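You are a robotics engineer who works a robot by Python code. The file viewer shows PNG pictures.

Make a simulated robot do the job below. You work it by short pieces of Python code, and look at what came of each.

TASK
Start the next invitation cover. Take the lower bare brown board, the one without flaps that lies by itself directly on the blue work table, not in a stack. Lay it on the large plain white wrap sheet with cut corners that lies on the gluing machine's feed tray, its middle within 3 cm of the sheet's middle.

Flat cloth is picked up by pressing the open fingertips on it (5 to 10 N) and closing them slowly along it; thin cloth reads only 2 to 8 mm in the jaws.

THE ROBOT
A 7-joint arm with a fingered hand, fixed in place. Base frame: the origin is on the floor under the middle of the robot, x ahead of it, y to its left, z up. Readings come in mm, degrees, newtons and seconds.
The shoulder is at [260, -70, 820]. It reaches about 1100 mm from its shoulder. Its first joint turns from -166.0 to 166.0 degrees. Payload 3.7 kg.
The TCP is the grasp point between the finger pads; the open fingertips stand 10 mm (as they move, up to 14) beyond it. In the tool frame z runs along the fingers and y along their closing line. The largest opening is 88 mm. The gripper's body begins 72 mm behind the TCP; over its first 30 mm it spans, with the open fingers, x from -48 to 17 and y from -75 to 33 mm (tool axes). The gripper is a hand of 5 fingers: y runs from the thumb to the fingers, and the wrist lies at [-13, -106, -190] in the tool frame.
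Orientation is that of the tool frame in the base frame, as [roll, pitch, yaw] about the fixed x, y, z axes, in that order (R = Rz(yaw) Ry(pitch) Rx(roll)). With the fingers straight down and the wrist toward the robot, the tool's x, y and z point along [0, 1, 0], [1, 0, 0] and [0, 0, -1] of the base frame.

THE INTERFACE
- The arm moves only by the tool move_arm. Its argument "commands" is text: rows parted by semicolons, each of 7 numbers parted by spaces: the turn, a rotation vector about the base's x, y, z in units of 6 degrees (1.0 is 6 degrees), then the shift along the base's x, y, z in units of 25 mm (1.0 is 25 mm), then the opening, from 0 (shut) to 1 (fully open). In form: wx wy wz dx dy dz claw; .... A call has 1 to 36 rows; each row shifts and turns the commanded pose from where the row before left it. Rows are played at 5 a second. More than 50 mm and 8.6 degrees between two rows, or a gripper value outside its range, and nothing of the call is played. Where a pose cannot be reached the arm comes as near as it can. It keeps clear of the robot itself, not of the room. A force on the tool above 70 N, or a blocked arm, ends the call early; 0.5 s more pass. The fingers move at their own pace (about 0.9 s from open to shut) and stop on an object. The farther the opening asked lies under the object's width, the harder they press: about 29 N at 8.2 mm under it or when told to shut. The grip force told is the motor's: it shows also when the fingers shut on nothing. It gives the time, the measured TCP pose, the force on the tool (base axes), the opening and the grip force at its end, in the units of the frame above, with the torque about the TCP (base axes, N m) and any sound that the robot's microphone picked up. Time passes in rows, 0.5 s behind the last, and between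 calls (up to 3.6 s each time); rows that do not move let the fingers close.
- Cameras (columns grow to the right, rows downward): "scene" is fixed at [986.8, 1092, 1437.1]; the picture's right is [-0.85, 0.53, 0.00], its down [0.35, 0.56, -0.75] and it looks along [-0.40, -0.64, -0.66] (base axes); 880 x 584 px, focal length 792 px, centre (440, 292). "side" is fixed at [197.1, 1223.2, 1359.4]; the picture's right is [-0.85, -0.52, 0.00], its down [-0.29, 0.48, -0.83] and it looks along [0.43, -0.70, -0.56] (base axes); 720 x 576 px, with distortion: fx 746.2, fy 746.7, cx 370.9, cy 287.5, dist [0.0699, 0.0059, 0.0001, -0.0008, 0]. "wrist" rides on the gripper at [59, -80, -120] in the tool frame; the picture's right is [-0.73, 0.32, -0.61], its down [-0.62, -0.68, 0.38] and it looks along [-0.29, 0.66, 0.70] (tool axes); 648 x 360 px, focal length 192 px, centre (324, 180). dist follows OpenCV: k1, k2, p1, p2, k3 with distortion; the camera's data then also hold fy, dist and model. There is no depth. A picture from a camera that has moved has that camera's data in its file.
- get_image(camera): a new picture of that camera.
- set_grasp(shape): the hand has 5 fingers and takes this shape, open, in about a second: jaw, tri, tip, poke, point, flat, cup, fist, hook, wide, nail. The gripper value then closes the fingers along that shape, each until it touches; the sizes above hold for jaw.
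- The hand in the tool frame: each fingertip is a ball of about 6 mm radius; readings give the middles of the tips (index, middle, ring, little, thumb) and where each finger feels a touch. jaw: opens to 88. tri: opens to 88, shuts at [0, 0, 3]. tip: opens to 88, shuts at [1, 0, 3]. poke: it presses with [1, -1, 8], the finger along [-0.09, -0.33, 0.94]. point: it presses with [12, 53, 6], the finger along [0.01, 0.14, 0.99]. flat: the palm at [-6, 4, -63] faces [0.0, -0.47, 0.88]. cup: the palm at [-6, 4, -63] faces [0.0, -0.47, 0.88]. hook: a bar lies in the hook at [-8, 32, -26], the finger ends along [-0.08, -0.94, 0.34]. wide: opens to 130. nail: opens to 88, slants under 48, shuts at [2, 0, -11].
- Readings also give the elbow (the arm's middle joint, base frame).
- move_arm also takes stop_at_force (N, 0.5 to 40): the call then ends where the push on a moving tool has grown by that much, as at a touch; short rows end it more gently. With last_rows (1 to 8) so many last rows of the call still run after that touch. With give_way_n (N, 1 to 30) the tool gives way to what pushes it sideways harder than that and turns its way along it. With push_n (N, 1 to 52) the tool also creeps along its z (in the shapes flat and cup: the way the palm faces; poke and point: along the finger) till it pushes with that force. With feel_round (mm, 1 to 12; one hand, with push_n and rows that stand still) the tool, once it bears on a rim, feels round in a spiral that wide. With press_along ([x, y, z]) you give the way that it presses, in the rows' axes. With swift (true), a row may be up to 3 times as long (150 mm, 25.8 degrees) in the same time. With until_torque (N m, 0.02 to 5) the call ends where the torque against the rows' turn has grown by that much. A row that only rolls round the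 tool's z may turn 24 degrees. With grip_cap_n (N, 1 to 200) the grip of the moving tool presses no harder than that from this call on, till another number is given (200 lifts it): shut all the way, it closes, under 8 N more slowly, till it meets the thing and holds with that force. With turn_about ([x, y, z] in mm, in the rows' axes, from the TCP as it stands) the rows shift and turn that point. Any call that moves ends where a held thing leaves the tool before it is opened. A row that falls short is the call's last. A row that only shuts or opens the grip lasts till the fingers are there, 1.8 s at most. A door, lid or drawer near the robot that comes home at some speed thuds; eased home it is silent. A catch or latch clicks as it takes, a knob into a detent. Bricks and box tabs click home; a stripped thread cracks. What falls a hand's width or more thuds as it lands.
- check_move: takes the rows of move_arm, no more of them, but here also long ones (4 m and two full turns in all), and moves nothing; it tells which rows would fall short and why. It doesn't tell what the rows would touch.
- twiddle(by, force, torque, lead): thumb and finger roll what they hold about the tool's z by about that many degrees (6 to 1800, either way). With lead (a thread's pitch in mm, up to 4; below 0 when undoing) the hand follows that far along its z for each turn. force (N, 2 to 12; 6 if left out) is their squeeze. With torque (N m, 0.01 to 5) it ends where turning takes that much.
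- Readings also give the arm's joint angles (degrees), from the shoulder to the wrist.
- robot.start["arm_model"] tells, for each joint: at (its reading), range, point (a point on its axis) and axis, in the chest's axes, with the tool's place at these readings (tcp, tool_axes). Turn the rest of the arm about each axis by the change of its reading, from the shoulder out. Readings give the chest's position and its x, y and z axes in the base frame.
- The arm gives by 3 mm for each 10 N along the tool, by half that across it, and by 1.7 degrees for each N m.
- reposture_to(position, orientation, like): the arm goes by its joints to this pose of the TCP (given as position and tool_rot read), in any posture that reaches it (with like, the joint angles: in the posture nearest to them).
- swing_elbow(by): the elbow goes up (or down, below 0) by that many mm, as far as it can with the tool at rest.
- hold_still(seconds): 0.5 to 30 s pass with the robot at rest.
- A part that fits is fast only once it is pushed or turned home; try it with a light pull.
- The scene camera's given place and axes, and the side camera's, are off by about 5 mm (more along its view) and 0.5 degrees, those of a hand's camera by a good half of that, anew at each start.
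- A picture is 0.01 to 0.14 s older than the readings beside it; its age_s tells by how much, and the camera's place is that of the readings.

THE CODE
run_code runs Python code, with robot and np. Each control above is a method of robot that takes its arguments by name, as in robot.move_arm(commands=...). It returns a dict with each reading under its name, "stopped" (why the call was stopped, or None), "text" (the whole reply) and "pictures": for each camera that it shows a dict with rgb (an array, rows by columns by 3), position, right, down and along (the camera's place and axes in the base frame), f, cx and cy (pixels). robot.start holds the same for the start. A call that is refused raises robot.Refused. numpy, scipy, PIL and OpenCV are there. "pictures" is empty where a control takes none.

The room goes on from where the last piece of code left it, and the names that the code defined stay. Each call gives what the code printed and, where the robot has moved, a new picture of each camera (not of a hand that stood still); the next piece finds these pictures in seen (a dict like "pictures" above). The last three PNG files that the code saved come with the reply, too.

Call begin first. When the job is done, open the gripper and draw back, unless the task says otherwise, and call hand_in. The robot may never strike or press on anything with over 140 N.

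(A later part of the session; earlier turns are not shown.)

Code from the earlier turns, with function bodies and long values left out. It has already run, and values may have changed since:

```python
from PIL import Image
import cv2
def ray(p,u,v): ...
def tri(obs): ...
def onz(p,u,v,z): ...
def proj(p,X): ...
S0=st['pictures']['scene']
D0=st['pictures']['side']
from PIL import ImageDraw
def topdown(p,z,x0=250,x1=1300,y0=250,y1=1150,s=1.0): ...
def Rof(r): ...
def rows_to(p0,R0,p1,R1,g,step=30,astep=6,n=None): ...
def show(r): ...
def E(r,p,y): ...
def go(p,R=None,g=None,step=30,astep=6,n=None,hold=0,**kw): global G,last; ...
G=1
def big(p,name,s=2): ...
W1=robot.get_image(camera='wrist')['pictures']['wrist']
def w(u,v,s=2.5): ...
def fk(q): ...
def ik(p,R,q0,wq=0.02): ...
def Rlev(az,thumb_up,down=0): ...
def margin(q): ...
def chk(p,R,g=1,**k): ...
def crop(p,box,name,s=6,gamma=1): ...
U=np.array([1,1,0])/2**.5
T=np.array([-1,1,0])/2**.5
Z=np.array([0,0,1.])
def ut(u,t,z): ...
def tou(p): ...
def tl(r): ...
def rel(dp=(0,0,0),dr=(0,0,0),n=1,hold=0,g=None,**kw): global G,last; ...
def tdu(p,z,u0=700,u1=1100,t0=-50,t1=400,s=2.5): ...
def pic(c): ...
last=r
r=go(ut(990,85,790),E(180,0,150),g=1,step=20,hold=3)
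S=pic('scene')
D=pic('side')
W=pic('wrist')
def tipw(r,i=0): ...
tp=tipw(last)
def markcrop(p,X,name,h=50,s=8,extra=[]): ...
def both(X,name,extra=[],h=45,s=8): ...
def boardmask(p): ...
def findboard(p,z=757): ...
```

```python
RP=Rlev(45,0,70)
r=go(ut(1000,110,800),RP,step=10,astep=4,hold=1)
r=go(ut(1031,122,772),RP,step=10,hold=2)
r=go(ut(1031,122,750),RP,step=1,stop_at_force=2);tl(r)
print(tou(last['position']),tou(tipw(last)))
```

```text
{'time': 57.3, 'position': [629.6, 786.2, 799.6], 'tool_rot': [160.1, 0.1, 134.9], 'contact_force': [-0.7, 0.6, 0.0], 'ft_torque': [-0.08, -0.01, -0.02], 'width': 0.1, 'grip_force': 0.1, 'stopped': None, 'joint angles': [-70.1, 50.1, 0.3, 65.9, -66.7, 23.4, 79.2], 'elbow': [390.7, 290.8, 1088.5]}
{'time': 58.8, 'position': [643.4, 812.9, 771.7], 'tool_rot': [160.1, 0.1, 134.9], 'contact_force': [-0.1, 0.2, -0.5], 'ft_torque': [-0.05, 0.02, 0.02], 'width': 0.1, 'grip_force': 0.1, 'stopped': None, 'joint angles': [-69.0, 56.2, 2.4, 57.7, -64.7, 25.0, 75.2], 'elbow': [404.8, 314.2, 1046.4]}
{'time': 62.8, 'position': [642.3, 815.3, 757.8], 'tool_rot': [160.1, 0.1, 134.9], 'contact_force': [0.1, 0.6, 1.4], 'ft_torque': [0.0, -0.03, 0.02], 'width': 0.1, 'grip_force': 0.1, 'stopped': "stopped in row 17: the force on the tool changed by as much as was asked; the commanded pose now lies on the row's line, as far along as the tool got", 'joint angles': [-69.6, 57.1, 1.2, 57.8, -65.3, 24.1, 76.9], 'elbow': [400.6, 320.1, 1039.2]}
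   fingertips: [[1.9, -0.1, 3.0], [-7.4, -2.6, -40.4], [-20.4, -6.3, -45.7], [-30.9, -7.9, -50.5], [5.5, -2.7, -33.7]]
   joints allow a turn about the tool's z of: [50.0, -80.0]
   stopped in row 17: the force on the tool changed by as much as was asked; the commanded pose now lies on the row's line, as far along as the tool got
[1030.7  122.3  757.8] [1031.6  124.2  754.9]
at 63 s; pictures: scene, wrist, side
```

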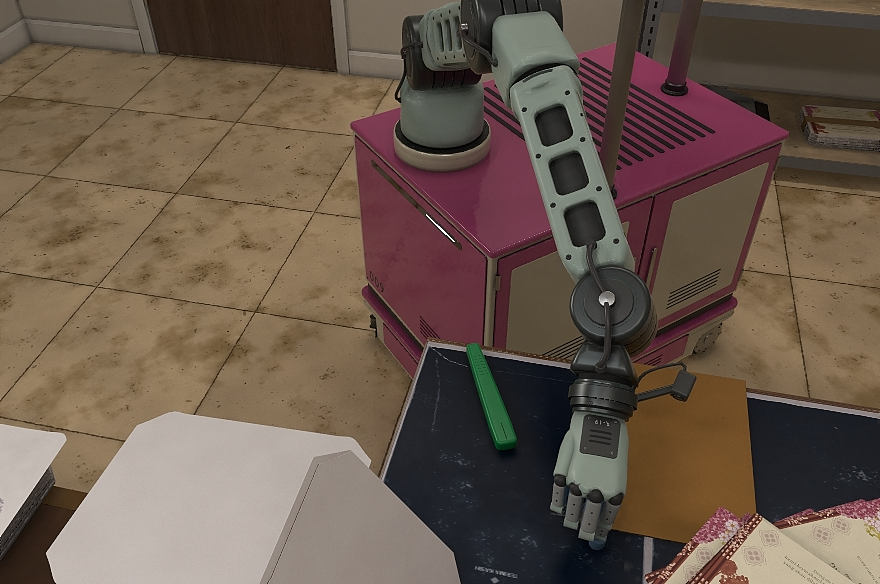

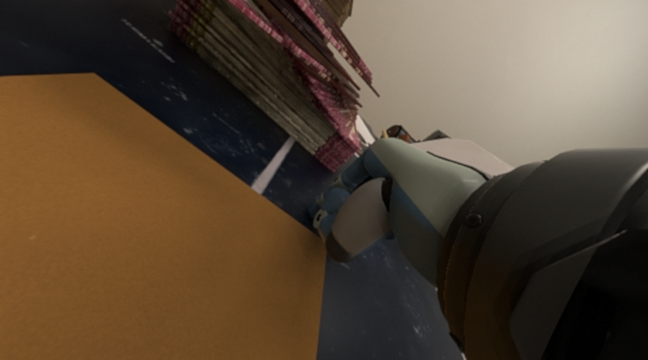

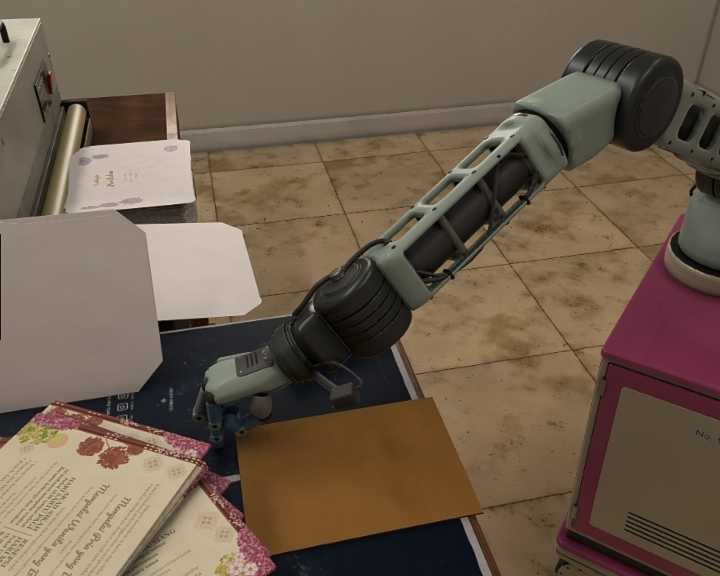

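```python
def path(pts,step=4,hold=1,**kw):
    # pts: list of (du,dt) relative moves
    global last
    rows=[]
    for du,dt in pts:
        d=du*U+dt*T;n=max(1,int(np.ceil(np.linalg.norm(d)/step)))
        rows+=['0 0 0 '+' '.join(f'{v:.5f}' for v in d/n/25)+f' {G:.4f}']*n
    rows+=[f'0 0 0 0 0 0 {G:.4f}']*hold
    r=robot.move_arm(commands=';'.join(rows),**kw);last=r;show(r);tl(r);print('tip',tou(tipw(r)));return r
def look(name='a.png'):
    global S,D
    S=pic('scene');D=pic('side');print(findboard(S),findboard(D))
    a=tdu(S,757,u0=700,u1=1060,t0=0,t1=420,s=1.8);b=tdu(D,757,u0=700,u1=1060,t0=0,t1=420,s=1.8)
    im=Image.new('RGB',(a.width*2,a.height));im.paste(a,(0,0));im.paste(b,(a.width,0));im.save(name)
r=path([(-12,0),(-32,-20)],push_n=2,press_along=[0,0,-1])
look()
```

```text
{'time': 66.1, 'position': [627.9, 769.3, 757.7], 'tool_rot': [160.1, 0.1, 134.9], 'contact_force': [0.2, 0.9, 2.6], 'ft_torque': [0.04, 0.02, -0.03], 'width': 0.1, 'grip_force': 0.1, 'stopped': None, 'joint angles': [-74.9, 50.7, -8.6, 71.5, -72.2, 17.4, 90.9], 'elbow': [365.2, 301.1, 1085.8]}
   fingertips: [[3.7, -5.4, 0.9], [-7.4, -2.6, -40.4], [-20.4, -6.3, -45.7], [-30.9, -7.9, -50.5], [5.5, -2.7, -33.7]]
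   touch: [[5.1, -3.2, 7.4], -, -, -, -]
   joints allow a turn about the tool's z of: [80.0, -30.0]
tip [983.2 103.7 755. ]
[872.9 199.3 230.5 158.7  -7.4] [871.2 188.8 229.8 173.8  -7.8]
at 66 s; pictures: scene, wrist, side, a.png
```

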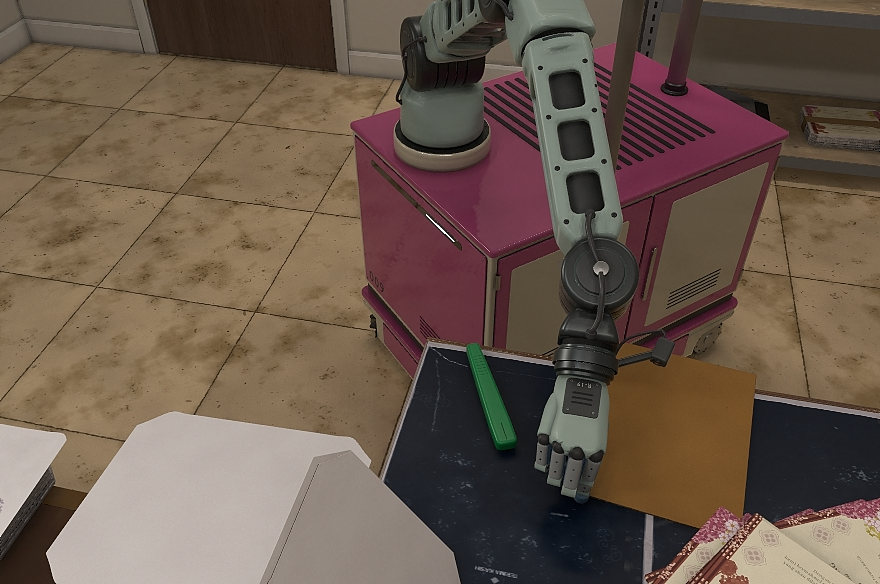

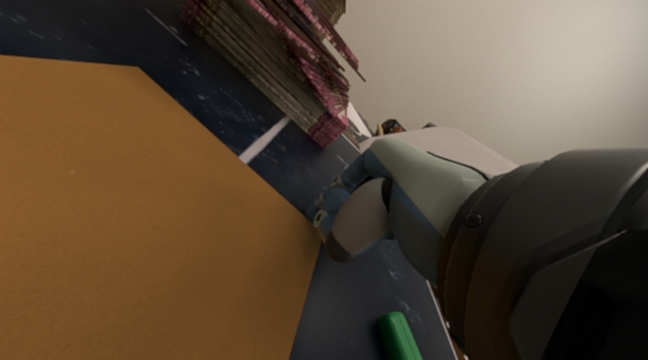

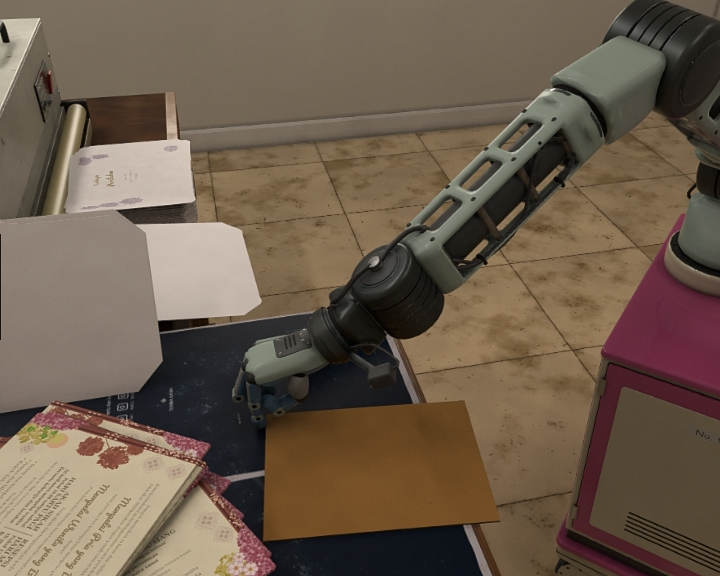

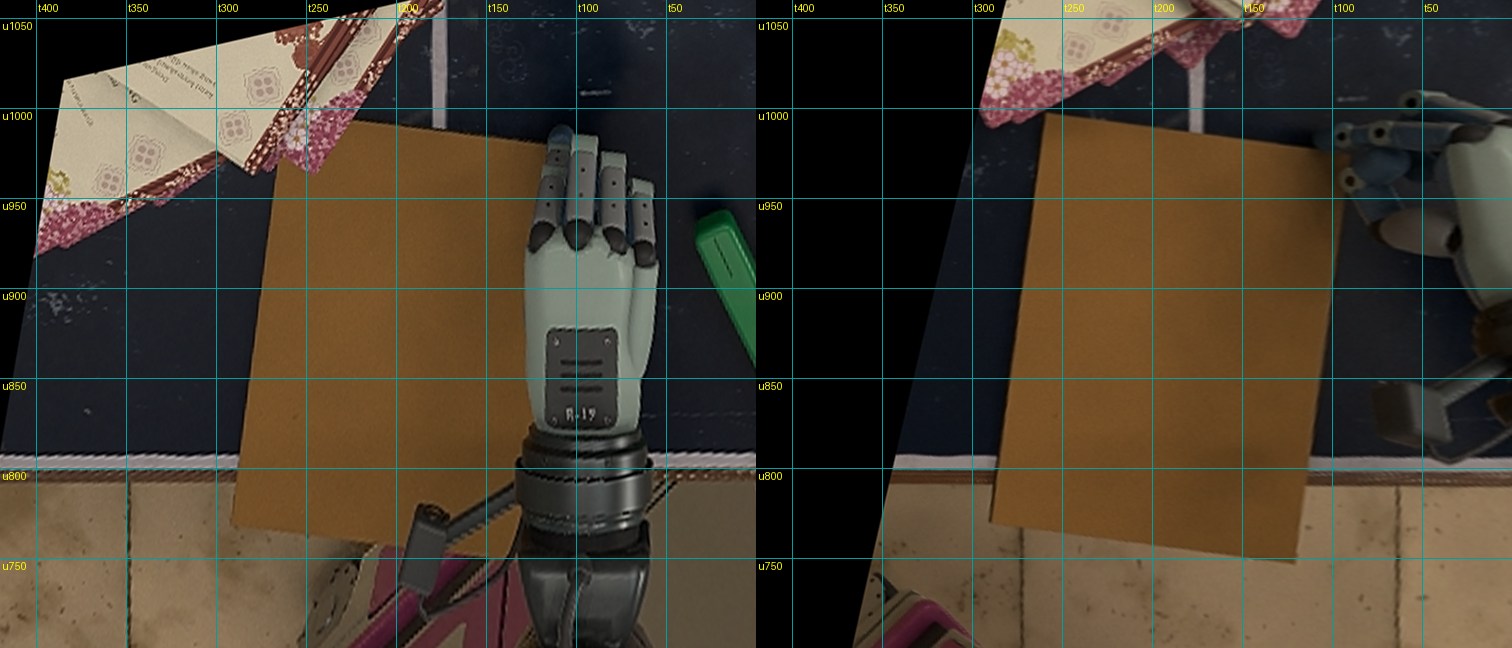

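```python
OFF=np.array([3.,1.])
def bpose():
    b=findboard(D);return b[:2]+OFF,b[4]
def b2w(c,th,a,b):
    t=np.radians(th);return c+a*np.array([np.cos(t),np.sin(t)])+b*np.array([-np.sin(t),np.cos(t)])
def tip2tcp(u,t,z): return ut(u,t,z)-RP.apply([2,0,3])
PU={'L':((98,85),(0,1),(-175,0)),'R':((-98,-85),(0,-1),(175,0)),'F':((115,-68),(1,0),(0,215)),'N':((-115,68),(-1,0),(0,-215))}
def plan(kind,deg,c,th):
    (a,b),nrm,cor=PU[kind]
    p0=b2w(c,th,a+nrm[0]*17,b+nrm[1]*17);p1=b2w(c,th,a+nrm[0]*5,b+nrm[1]*5);C=b2w(c,th,*cor)
    pts=[p0,p1];n=max(1,int(abs(deg)/3))
    for k in range(1,n+1):
        an=np.radians(-deg*k/n);M=np.array([[np.cos(an),-np.sin(an)],[np.sin(an),np.cos(an)]]);pts.append(C+M@(p1-C))
    print(kind,'path',np.array(pts).round().tolist(),'end centre',C+M@(c-C),th-deg)
    return np.array(pts)
def lift():
    # back off the edge a little and go up
    return go(np.array(last['position'])+[0,0,28],RP,step=10)
def dopush(pts,air):
    go(tip2tcp(*pts[0],783),RP,step=25,hold=1)
    if air:
        go(tip2tcp(*pts[0],751.5),RP,step=6,hold=2,stop_at_force=3)
        cur=tou(tipw(last))[:2]
        return path(np.diff(np.vstack([cur,pts[1:]]),axis=0),step=5)
    go(tip2tcp(*pts[0],762),RP,step=8,hold=2)
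    go(tip2tcp(*pts[0],751),RP,step=1.2,stop_at_force=2)
    print('down at',tou(tipw(last)))
    return path(np.diff(pts,axis=0),step=5,push_n=2,press_along=[0,0,-1])
rel(dp=6*U+4*Z,n=2);lift()
look();c,th=bpose();print(c,th)
pts=plan('R',20,c,th)
```

```text
{'time': 67.0, 'position': [630.9, 774.0, 761.5], 'tool_rot': [160.1, 0.1, 134.9], 'contact_force': [0.4, -0.4, -0.1], 'ft_torque': [-0.02, -0.01, 0.02], 'width': 0.1, 'grip_force': 0.1, 'stopped': None, 'joint angles': [-73.8, 51.0, -7.1, 70.1, -70.9, 18.3, 88.5], 'elbow': [374.3, 303.0, 1079.9]}
   fingertips: [[1.9, -1.8, 2.0], [-7.4, -2.6, -40.4], [-20.4, -6.3, -45.7], [-30.9, -7.9, -50.5], [5.5, -2.7, -33.7]]
   joints allow a turn about the tool's z of: [70.0, -30.0]
{'time': 68.1, 'position': [630.6, 773.8, 788.6], 'tool_rot': [159.7, 0.0, 134.9], 'contact_force': [-0.4, 0.9, -0.3], 'ft_torque': [-0.02, 0.01, 0.0], 'width': 0.1, 'grip_force': 0.1, 'stopped': None, 'joint angles': [-72.5, 49.2, -4.5, 69.5, -68.6, 20.0, 84.2], 'elbow': [378.5, 291.0, 1093.8]}
[872.7 199.6 230.7 158.6  -7.3] [871.4 189.6 229.4 172.1  -7.7]
[874.4 190.6] -7.740814208984375
R path [[764.0, 103.0], [765.0, 115.0], [763.0, 131.0], [761.0, 148.0], [760.0, 165.0], [761.0, 181.0], [762.0, 198.0], [764.0, 214.0]] end centre [893.  248.5] -27.740814208984375
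at 68 s; pictures: scene, wrist, side, a.png
```

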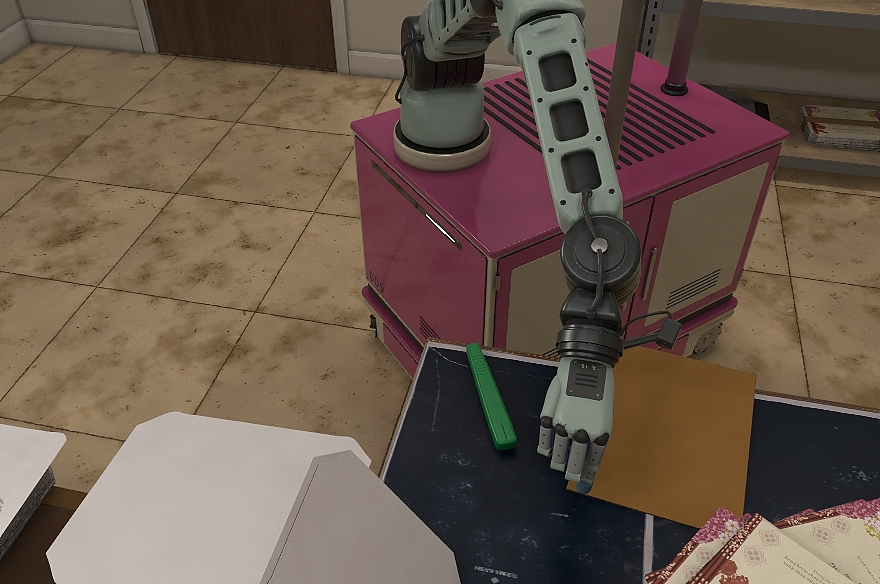

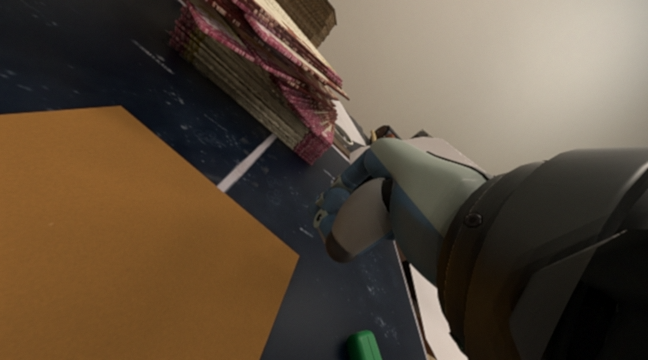

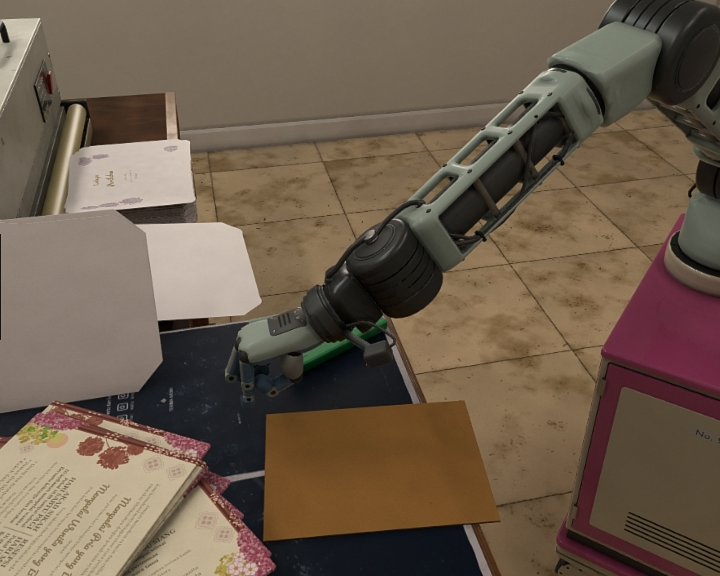

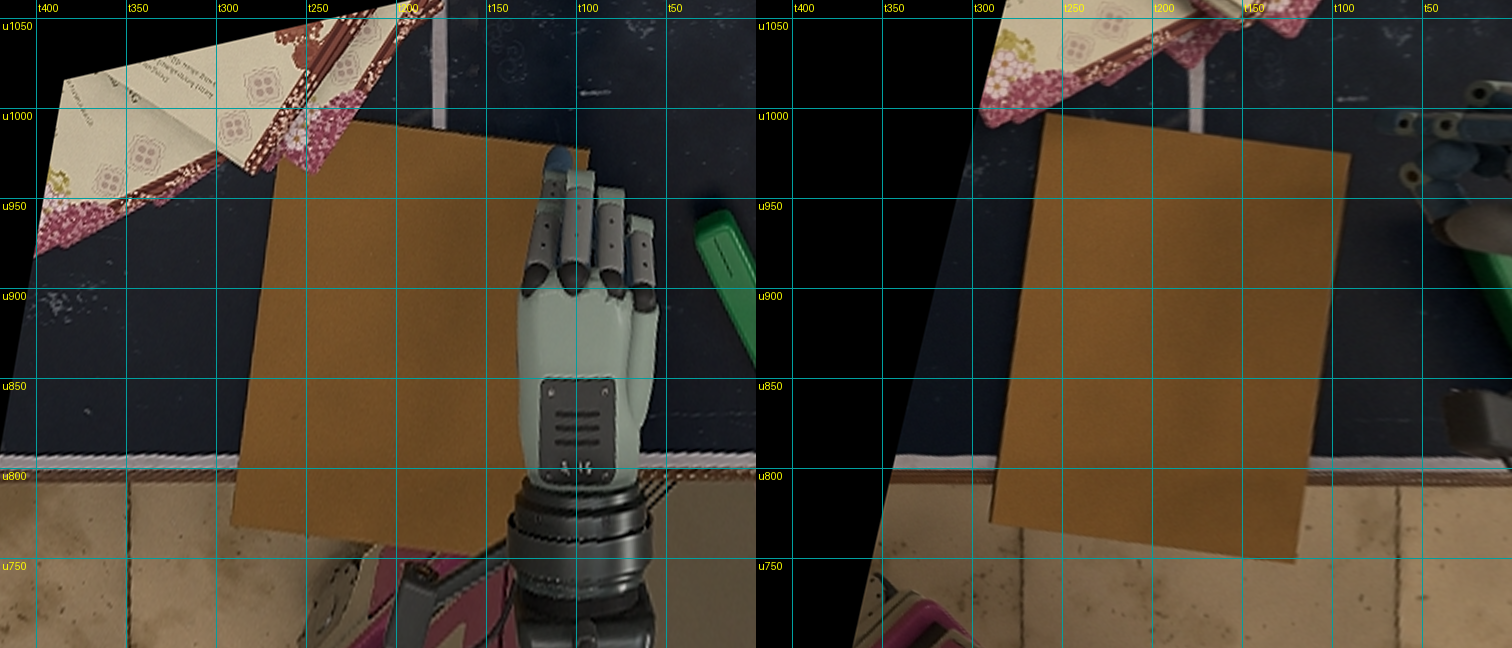

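```python
RP=Rlev(50,0,80)
if chk(tip2tcp(*pts[0],783),RP):
    dopush(pts,True)
    rel(dp=-5*T,n=1);lift();look()
```

```text
every row is in reach
fingertips at the last pose, as now bent (base frame): [[467.0, 612.0, 784.0], [467.0, 598.0, 826.0], [475.0, 586.0, 831.0], [481.0, 578.0, 836.0], [458.0, 607.0, 820.0]]
{'time': 70.6, 'position': [468.6, 611.6, 788.5], 'tool_rot': [170.2, -0.4, 139.9], 'contact_force': [0.0, 0.2, 0.9], 'ft_torque': [0.01, -0.02, 0.02], 'width': 0.1, 'grip_force': 0.0, 'stopped': None, 'joint angles': [-84.2, 28.0, -9.3, 105.9, -77.8, 15.6, 99.1], 'elbow': [293.4, 184.7, 1211.3]}
{'time': 72.5, 'position': [467.4, 610.2, 752.7], 'tool_rot': [170.3, 0.2, 140.1], 'contact_force': [-0.4, 0.5, -0.8], 'ft_torque': [-0.01, 0.01, -0.03], 'width': 0.1, 'grip_force': 0.1, 'stopped': None, 'joint angles': [-87.7, 31.0, -13.6, 107.4, -90.2, 13.6, 113.4], 'elbow': [280.0, 203.1, 1199.4]}
{'time': 78.2, 'position': [392.1, 689.6, 753.5], 'tool_rot': [169.8, 0.3, 140.2], 'contact_force': [-0.5, -1.2, 0.3], 'ft_torque': [-0.02, 0.01, 0.02], 'width': 0.1, 'grip_force': 0.0, 'stopped': None, 'joint angles': [-89.6, 36.9, -6.0, 95.3, -72.2, 23.2, 98.4], 'elbow': [263.0, 243.4, 1169.5]}
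   fingertips: [[2.1, 0.5, 2.3], [-7.4, -2.6, -40.4], [-20.4, -6.3, -45.7], [-30.9, -7.9, -50.5], [5.5, -2.7, -33.7]]
   joints allow a turn about the tool's z of: [140.0, -220.0]
tip [765.6 212.5 751.3]
{'time': 78.9, 'position': [393.9, 687.5, 752.4], 'tool_rot': [169.9, 0.1, 140.1], 'contact_force': [0.5, -0.4, -0.3], 'ft_torque': [0.02, 0.01, 0.02], 'width': 0.1, 'grip_force': 0.1, 'stopped': None, 'joint angles': [-89.7, 36.7, -6.5, 95.8, -72.7, 22.8, 99.0], 'elbow': [264.7, 240.7, 1167.3]}
   fingertips: [[2.1, 0.5, 2.3], [-7.4, -2.6, -40.4], [-20.4, -6.3, -45.7], [-30.9, -7.9, -50.5], [5.5, -2.7, -33.7]]
   joints allow a turn about the tool's z of: [140.0, -220.0]
{'time': 79.9, 'position': [393.2, 687.3, 781.7], 'tool_rot': [169.9, 0.2, 140.1], 'contact_force': [0.4, -0.1, -0.1], 'ft_torque': [0.03, 0.01, 0.01], 'width': 0.1, 'grip_force': 0.0, 'stopped': None, 'joint angles': [-87.9, 34.7, -3.8, 94.9, -68.6, 24.9, 93.3], 'elbow': [274.7, 228.0, 1177.3]}
[892.2 251.3 230.3 170.3 -29.1] [891.8 248.6 232.3 170.1 -28. ]
at 80 s; pictures: scene, wrist, side, a.png
```

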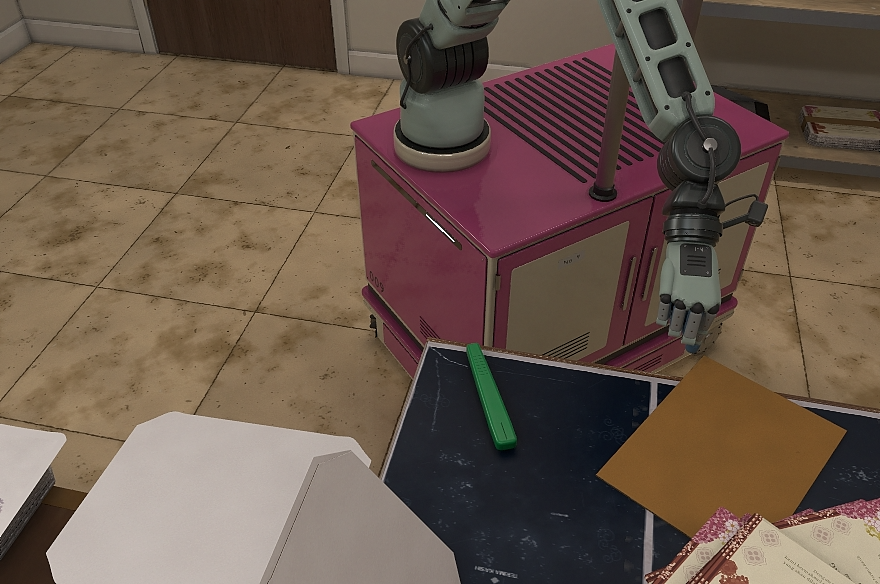

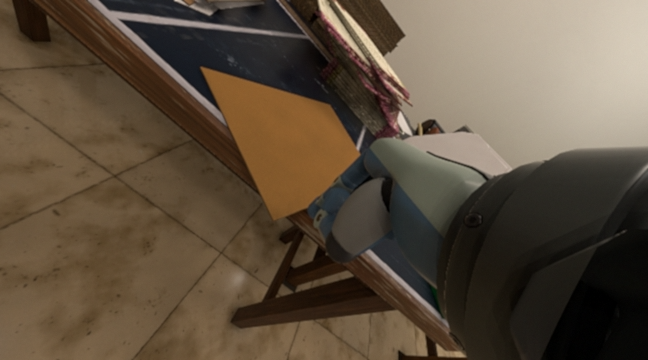

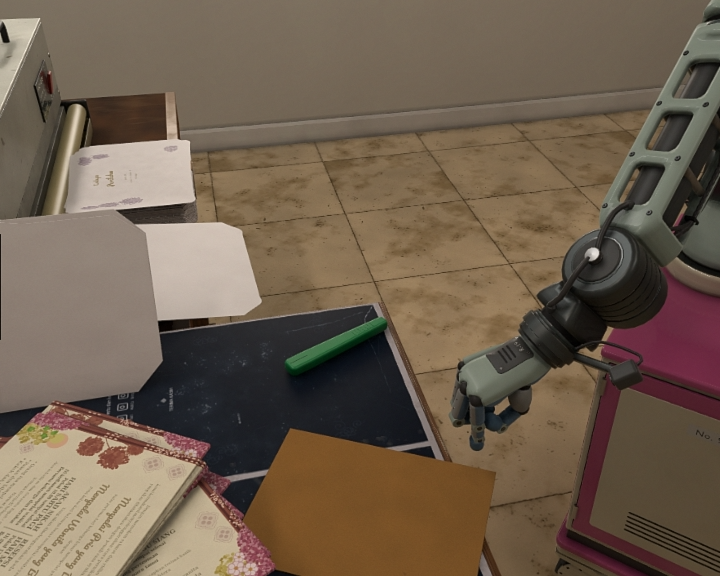

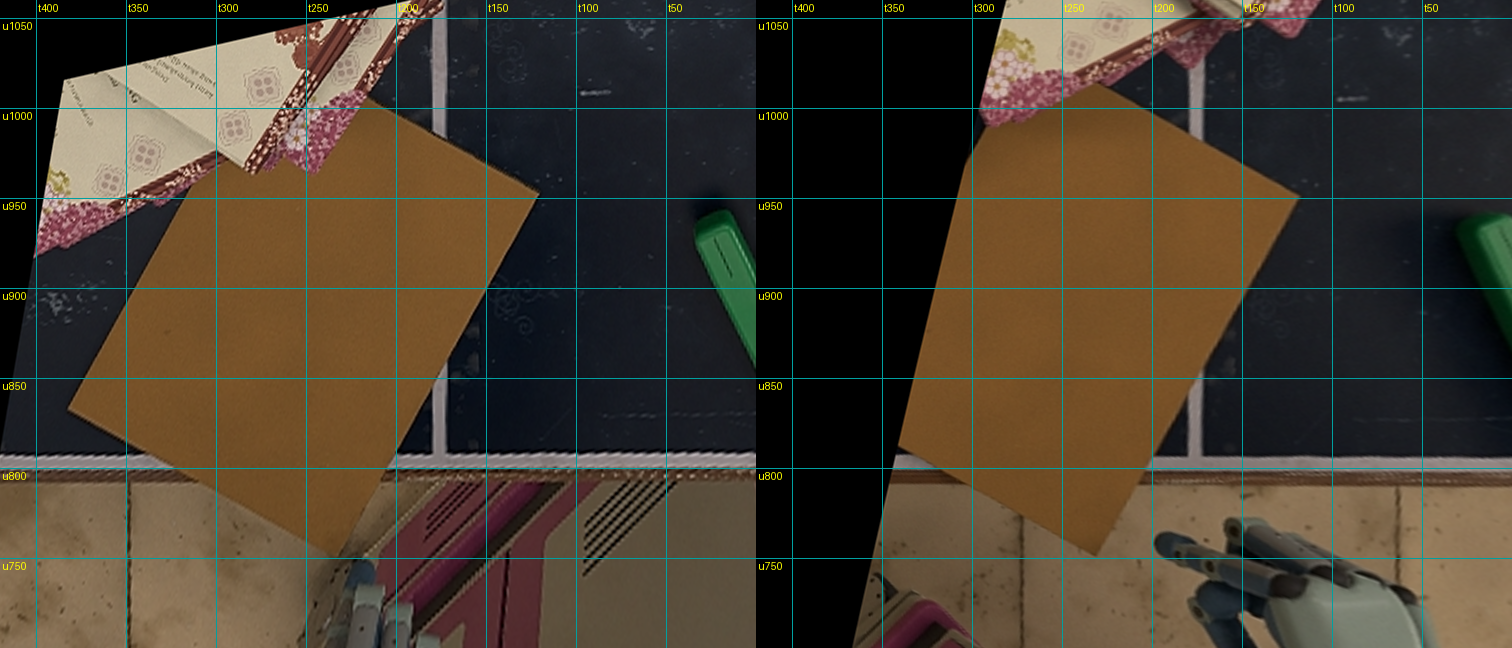

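```python
def bpose():
    b=findboard(S);return b[:2]+np.array([3,-2.]),b[4]
c,th=bpose();pts=plan('F',13,c,th)
dopush(pts,False)
d=pts[-2]-pts[-1];d=d/np.linalg.norm(d)*5
rel(dp=d[0]*U+d[1]*T+3*Z,n=1);lift();look()
```

```text
F path [[978.0, 126.0], [967.0, 132.0], [950.0, 134.0], [933.0, 137.0], [916.0, 142.0], [899.0, 147.0]] end centre [855.6 277.6] -42.0579833984375
{'time': 82.5, 'position': [605.1, 776.7, 785.3], 'tool_rot': [170.1, -0.2, 140.0], 'contact_force': [-1.0, -0.3, -0.3], 'ft_torque': [0.04, 0.01, 0.01], 'width': 0.1, 'grip_force': 0.1, 'stopped': None, 'joint angles': [-63.7, 50.6, 12.5, 64.1, -51.6, 28.7, 56.0], 'elbow': [422.1, 280.4, 1084.0]}
{'time': 83.5, 'position': [602.7, 779.4, 765.1], 'tool_rot': [170.2, 0.3, 140.0], 'contact_force': [0.6, -0.1, -0.1], 'ft_torque': [-0.02, -0.04, -0.02], 'width': 0.1, 'grip_force': 0.2, 'stopped': None, 'joint angles': [-65.0, 51.8, 10.6, 64.4, -52.7, 27.4, 58.0], 'elbow': [417.7, 286.6, 1077.3]}
{'time': 85.5, 'position': [604.1, 778.6, 757.9], 'tool_rot': [170.2, 0.2, 140.0], 'contact_force': [-0.3, 0.7, 0.6], 'ft_torque': [0.0, 0.0, -0.05], 'width': 0.1, 'grip_force': 0.1, 'stopped': "stopped in row 8: the force on the tool changed by as much as was asked; the commanded pose now lies on the row's line, as far along as the tool got", 'joint angles': [-65.1, 52.2, 10.1, 64.6, -52.9, 26.8, 58.5], 'elbow': [417.3, 290.1, 1072.5]}
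down at [976.7 125.4 755.3]
{'time': 89.9, 'position': [532.6, 739.0, 758.4], 'tool_rot': [170.0, -0.1, 140.0], 'contact_force': [-1.0, -0.8, 2.0], 'ft_torque': [0.04, -0.01, 0.03], 'width': 0.1, 'grip_force': 0.2, 'stopped': None, 'joint angles': [-74.3, 44.1, 0.1, 80.0, -58.0, 20.8, 73.4], 'elbow': [355.9, 271.5, 1126.1]}
   fingertips: [[1.5, 0.6, 2.1], [-7.4, -2.6, -40.4], [-20.4, -6.3, -45.7], [-30.9, -7.9, -50.5], [5.5, -2.7, -33.7]]
   touch: [[4.0, 2.6, 9.1], -, -, -, -]
   joints allow a turn about the tool's z of: [100.0, -130.0]
tip [900.  147.5 756.4]
{'time': 90.5, 'position': [536.8, 740.4, 758.5], 'tool_rot': [170.0, -0.1, 140.0], 'contact_force': [0.8, -0.5, -0.4], 'ft_torque': [0.0, 0.03, -0.05], 'width': 0.1, 'grip_force': 0.0, 'stopped': None, 'joint angles': [-73.5, 44.5, 0.9, 79.1, -57.5, 21.2, 72.3], 'elbow': [362.1, 270.9, 1123.8]}
   fingertips: [[2.1, -1.1, 1.6], [-7.4, -2.6, -40.4], [-20.4, -6.3, -45.7], [-30.9, -7.9, -50.5], [5.5, -2.7, -33.7]]
   joints allow a turn about the tool's z of: [90.0, -120.0]
{'time': 91.4, 'position': [538.4, 741.5, 788.3], 'tool_rot': [170.0, -0.1, 140.0], 'contact_force': [-0.8, -0.1, 0.2], 'ft_torque': [-0.02, 0.01, 0.02], 'width': 0.1, 'grip_force': 0.0, 'stopped': None, 'joint angles': [-71.8, 42.8, 3.8, 78.0, -55.1, 23.9, 68.1], 'elbow': [366.0, 262.3, 1133.0]}
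[855.3 281.1 230.4 170.6 -42.6] [852.4 275.2 229.5 180.3 -43.1]
at 91 s; pictures: scene, wrist, side, a.png
```

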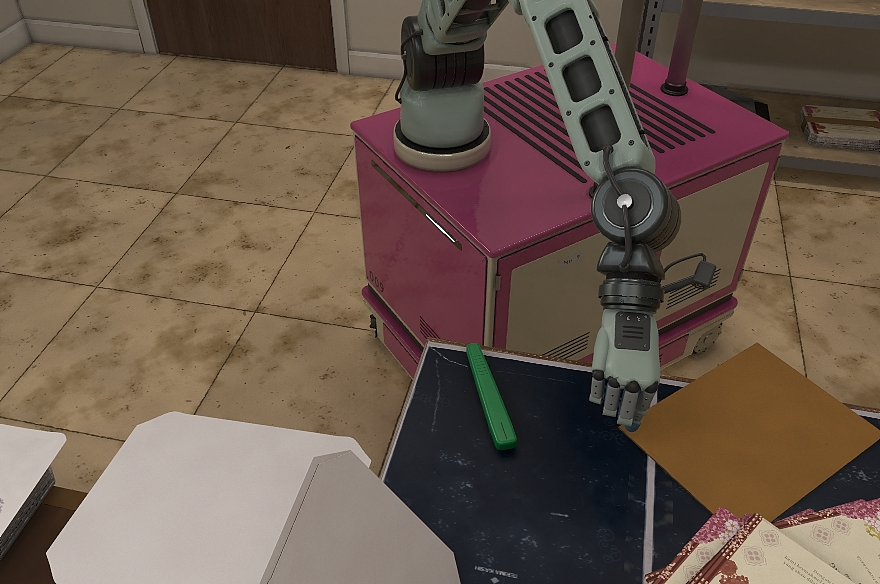

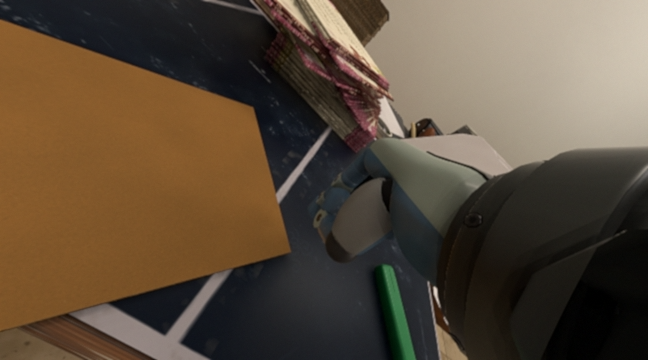

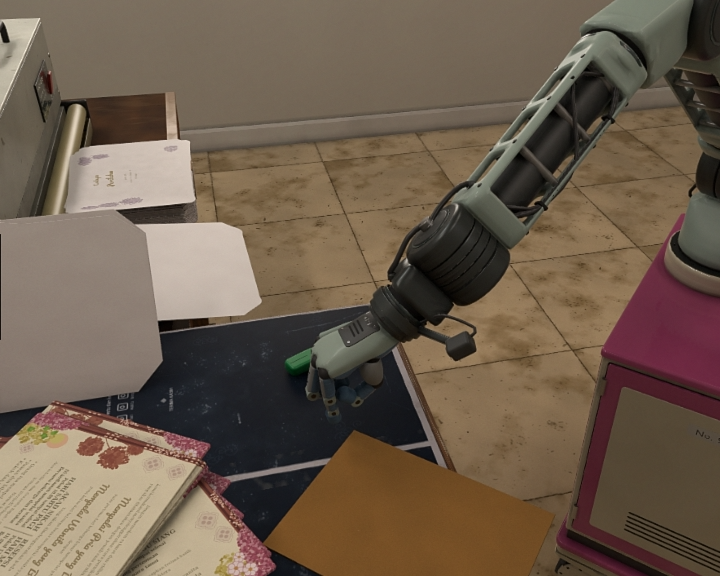

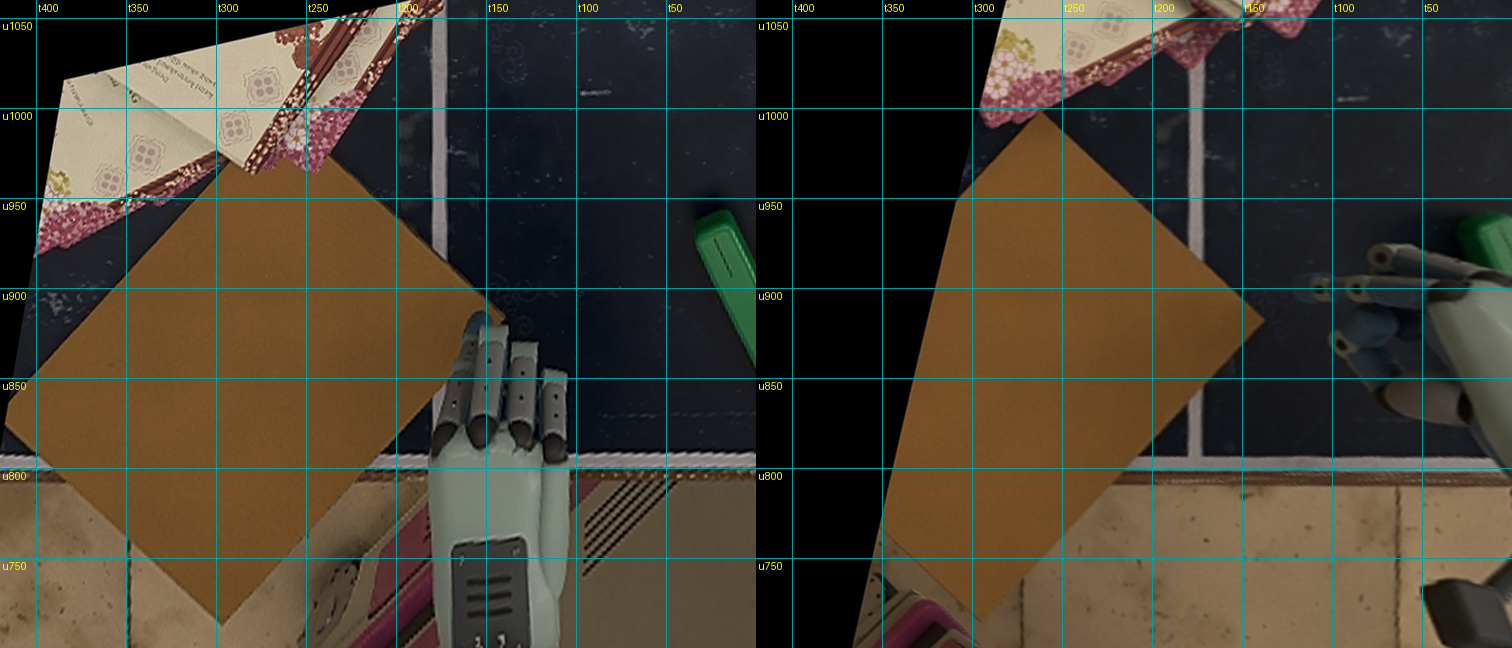

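```python
def back(pts):
    d=pts[-2]-pts[-1];d=d/np.linalg.norm(d)*5
    rel(dp=d[0]*U+d[1]*T+3*Z,n=1);lift()
c,th=bpose();pts=plan('N',22,c,th)
RP=Rlev(55,0,78)
if chk(tip2tcp(*pts[0],783),RP):
    dopush(pts,False);back(pts);look()
```

```text
N path [[807.0, 419.0], [816.0, 410.0], [832.0, 404.0], [847.0, 397.0], [862.0, 390.0], [877.0, 381.0], [891.0, 372.0], [904.0, 361.0], [917.0, 351.0]] end centre [907. 213.] -64.64033889770508
every row is in reach
fingertips at the last pose, as now bent (base frame): [[274.0, 867.0, 783.0], [275.0, 852.0, 824.0], [284.0, 840.0, 830.0], [290.0, 832.0, 834.0], [266.0, 860.0, 818.0]]
{'time': 94.2, 'position': [275.0, 862.8, 787.9], 'tool_rot': [167.9, 0.2, 144.9], 'contact_force': [-0.5, 0.7, 0.1], 'ft_torque': [0.0, 0.0, -0.02], 'width': 0.1, 'grip_force': 0.0, 'stopped': None, 'joint angles': [-91.7, 55.3, 5.4, 54.4, -54.5, 41.3, 71.6], 'elbow': [245.9, 336.3, 1051.4]}
{'time': 95.3, 'position': [276.5, 865.8, 762.6], 'tool_rot': [167.9, 0.2, 144.9], 'contact_force': [0.2, 0.1, -0.2], 'ft_torque': [-0.02, -0.01, 0.03], 'width': 0.1, 'grip_force': 0.1, 'stopped': None, 'joint angles': [-92.1, 56.7, 4.3, 54.9, -55.2, 39.6, 73.4], 'elbow': [242.0, 340.7, 1041.7]}
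{'time': 97.2, 'position': [276.1, 865.3, 758.5], 'tool_rot': [167.9, -0.2, 145.2], 'contact_force': [0.0, 0.8, 0.0], 'ft_torque': [0.02, 0.0, 0.02], 'width': 0.1, 'grip_force': 0.0, 'stopped': "stopped in row 7: the force on the tool changed by as much as was asked; the commanded pose now lies on the row's line, as far along as the tool got", 'joint angles': [-92.1, 56.9, 4.2, 55.4, -55.3, 38.8, 73.8], 'elbow': [244.6, 343.7, 1039.5]}
down at [805.6 418.2 756.6]
{'time': 103.8, 'position': [402.2, 896.4, 759.1], 'tool_rot': [167.9, -0.2, 145.2], 'contact_force': [0.1, -0.3, 2.9], 'ft_torque': [-0.01, -0.01, 0.02], 'width': 0.1, 'grip_force': 0.2, 'stopped': None, 'joint angles': [-82.1, 63.0, 9.1, 43.1, -50.4, 38.2, 58.7], 'elbow': [311.9, 362.6, 997.3]}
   fingertips: [[2.5, 0.6, 1.9], [-7.4, -2.6, -40.4], [-20.4, -6.3, -45.7], [-30.9, -7.9, -50.5], [5.5, -2.7, -33.7]]
   touch: [[3.8, 3.1, 9.6], -, -, -, -]
   joints allow a turn about the tool's z of: [30.0, -70.0]
tip [918.8 352.1 757.4]
{'time': 104.5, 'position': [397.5, 897.1, 759.5], 'tool_rot': [168.1, -0.2, 145.1], 'contact_force': [-0.3, 1.2, -0.1], 'ft_torque': [0.01, -0.03, -0.01], 'width': 0.1, 'grip_force': 0.1, 'stopped': None, 'joint angles': [-82.5, 62.8, 8.9, 43.3, -50.4, 38.4, 59.0], 'elbow': [312.3, 361.2, 997.1]}
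   fingertips: [[1.6, 2.6, 1.9], [-7.4, -2.6, -40.4], [-20.4, -6.3, -45.7], [-30.9, -7.9, -50.5], [5.5, -2.7, -33.7]]
   joints allow a turn about the tool's z of: [30.0, -70.0]
{'time': 105.4, 'position': [395.1, 897.9, 788.2], 'tool_rot': [168.1, -0.3, 145.3], 'contact_force': [-0.2, 0.3, 0.4], 'ft_torque': [0.0, 0.04, 0.0], 'width': 0.1, 'grip_force': 0.1, 'stopped': None, 'joint angles': [-82.2, 61.9, 10.2, 41.1, -49.1, 40.9, 56.1], 'elbow': [309.8, 356.0, 1000.9]}
[898.2 217.  230.4 171.9 -67.1] [898.6 215.6 229.5 170.5 -67.6]
at 105 s; pictures: scene, wrist, side, a.png
```

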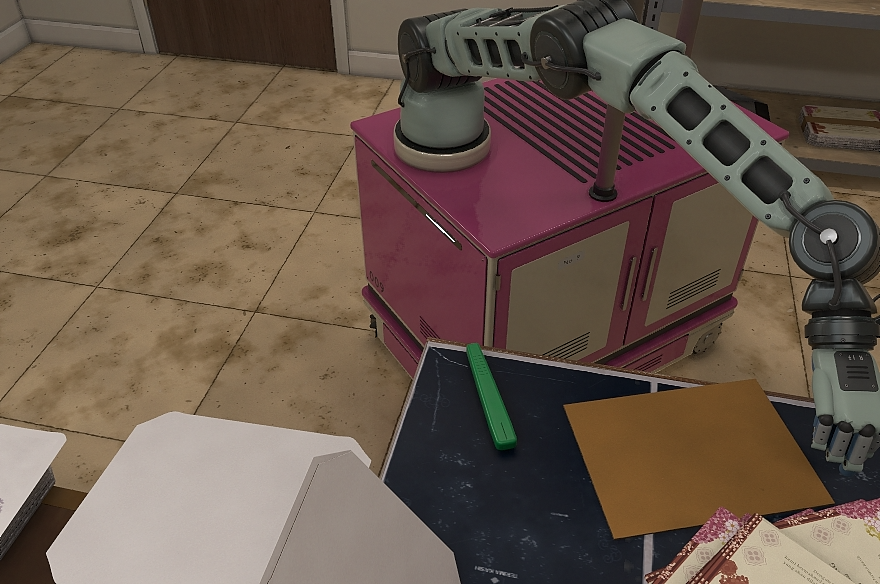

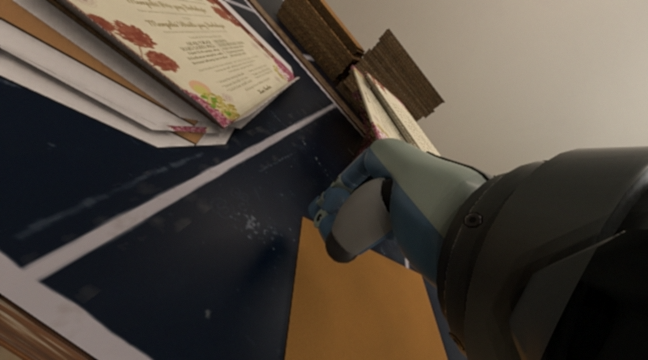

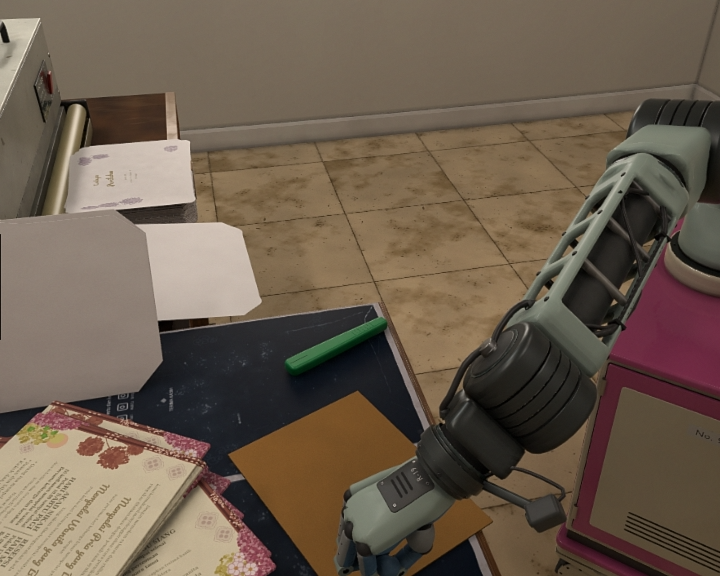

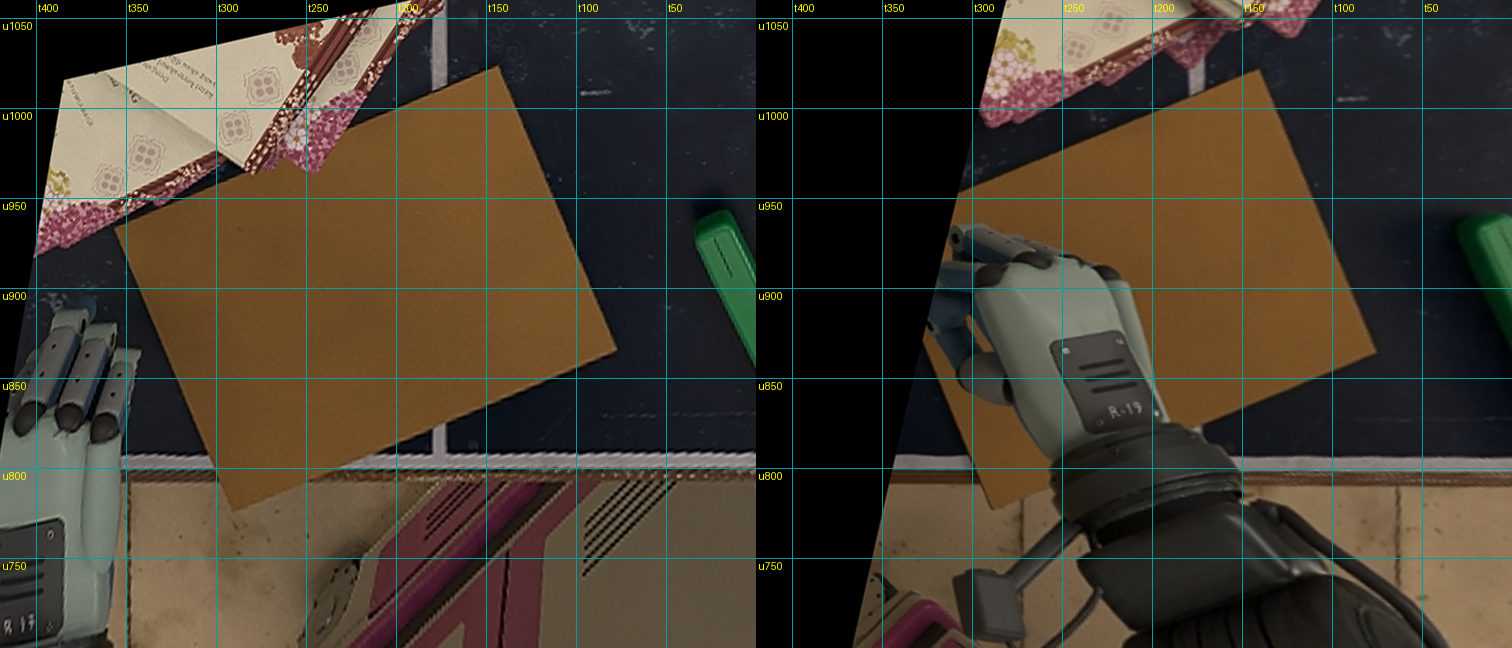

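```python
c,th=bpose();pts=plan('L',18,c,th)
RP=Rlev(45,0,68)
go(tip2tcp(920,160,785),RP,step=25)
go(tip2tcp(1000,160,783),RP,step=15,hold=1,stop_at_force=3)
dopush(pts,False);back(pts);look()
```

```text
L path [[1033.0, 164.0], [1022.0, 160.0], [1011.0, 150.0], [999.0, 141.0], [986.0, 133.0], [973.0, 125.0], [960.0, 118.0], [946.0, 112.0]] end centre [848.  201.8] -85.09473991394043
{'time': 107.6, 'position': [540.2, 758.2, 787.8], 'tool_rot': [158.1, 0.2, 134.9], 'contact_force': [0.4, -0.6, -0.4], 'ft_torque': [0.03, 0.03, -0.05], 'width': 0.1, 'grip_force': 0.0, 'stopped': None, 'joint angles': [-89.8, 45.9, -21.9, 80.4, -72.3, 16.3, 100.8], 'elbow': [279.4, 291.1, 1116.6]}
{'time': 111.2, 'position': [592.7, 819.1, 786.6], 'tool_rot': [157.7, 0.1, 134.8], 'contact_force': [0.8, 1.1, 0.2], 'ft_torque': [0.03, -0.01, 0.0], 'width': 0.1, 'grip_force': 0.1, 'stopped': None, 'joint angles': [-78.2, 53.8, -9.0, 62.0, -62.3, 22.4, 81.9], 'elbow': [348.5, 321.7, 1065.7]}
{'time': 112.2, 'position': [616.6, 844.5, 785.9], 'tool_rot': [158.0, -0.3, 134.8], 'contact_force': [0.1, 0.2, -0.4], 'ft_torque': [-0.01, -0.02, 0.02], 'width': 0.1, 'grip_force': 0.1, 'stopped': None, 'joint angles': [-73.9, 58.4, -2.9, 52.1, -58.1, 25.9, 72.8], 'elbow': [378.0, 333.2, 1030.4]}
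{'time': 113.3, 'position': [613.6, 843.1, 763.2], 'tool_rot': [158.0, 0.1, 135.3], 'contact_force': [-0.4, 0.3, 0.0], 'ft_torque': [-0.02, 0.01, 0.0], 'width': 0.1, 'grip_force': 0.1, 'stopped': None, 'joint angles': [-74.9, 59.4, -5.1, 53.3, -59.4, 24.0, 75.4], 'elbow': [374.8, 338.7, 1021.4]}
{'time': 115.7, 'position': [617.3, 846.3, 757.6], 'tool_rot': [158.1, 0.2, 134.9], 'contact_force': [0.3, -0.1, 0.7], 'ft_torque': [0.05, 0.01, 0.03], 'width': 0.1, 'grip_force': 0.0, 'stopped': "stopped in row 9: the force on the tool changed by as much as was asked; the commanded pose now lies on the row's line, as far along as the tool got", 'joint angles': [-74.9, 60.4, -5.1, 52.1, -59.1, 24.5, 75.5], 'elbow': [378.4, 340.9, 1013.3]}
down at [1035.5  164.5  755.3]
{'time': 121.7, 'position': [592.5, 749.2, 756.1], 'tool_rot': [158.0, 0.2, 134.8], 'contact_force': [0.1, 1.0, 2.3], 'ft_torque': [0.03, 0.0, -0.01], 'width': 0.1, 'grip_force': 0.0, 'stopped': None, 'joint angles': [-92.1, 51.2, -33.6, 80.4, -70.9, 6.2, 105.2], 'elbow': [266.2, 315.2, 1081.7]}
   fingertips: [[1.0, 3.2, 2.5], [-7.4, -2.6, -40.4], [-20.4, -6.3, -45.7], [-30.9, -7.9, -50.5], [5.5, -2.7, -33.7]]
   touch: [[0.9, 1.4, 6.7], -, -, -, -]
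   joints allow a turn about the tool's z of: [100.0, -140.0]
tip [952.6 111.8 755. ]
{'time': 122.4, 'position': [594.1, 752.5, 758.6], 'tool_rot': [158.1, 0.2, 134.8], 'contact_force': [-0.6, -0.2, -0.1], 'ft_torque': [0.02, -0.03, 0.01], 'width': 0.1, 'grip_force': 0.0, 'stopped': None, 'joint angles': [-90.3, 50.8, -30.7, 79.3, -70.3, 7.9, 102.8], 'elbow': [278.5, 315.4, 1084.7]}
   fingertips: [[2.0, 0.9, 2.7], [-7.4, -2.6, -40.4], [-20.4, -6.3, -45.7], [-30.9, -7.9, -50.5], [5.5, -2.7, -33.7]]
   joints allow a turn about the tool's z of: [90.0, -130.0]
{'time': 123.6, 'position': [593.6, 751.9, 786.6], 'tool_rot': [158.1, 0.2, 135.3], 'contact_force': [0.0, 0.1, 1.1], 'ft_torque': [-0.03, 0.04, 0.03], 'width': 0.1, 'grip_force': 0.0, 'stopped': None, 'joint angles': [-86.6, 47.4, -24.4, 78.5, -68.1, 11.2, 95.6], 'elbow': [298.9, 297.3, 1106.0]}
[851.4 207.2 229.5 170.8 -84.6] [851.3 204.7 231.5 170.4 -85. ]
at 124 s; pictures: scene, wrist, side, a.png
```

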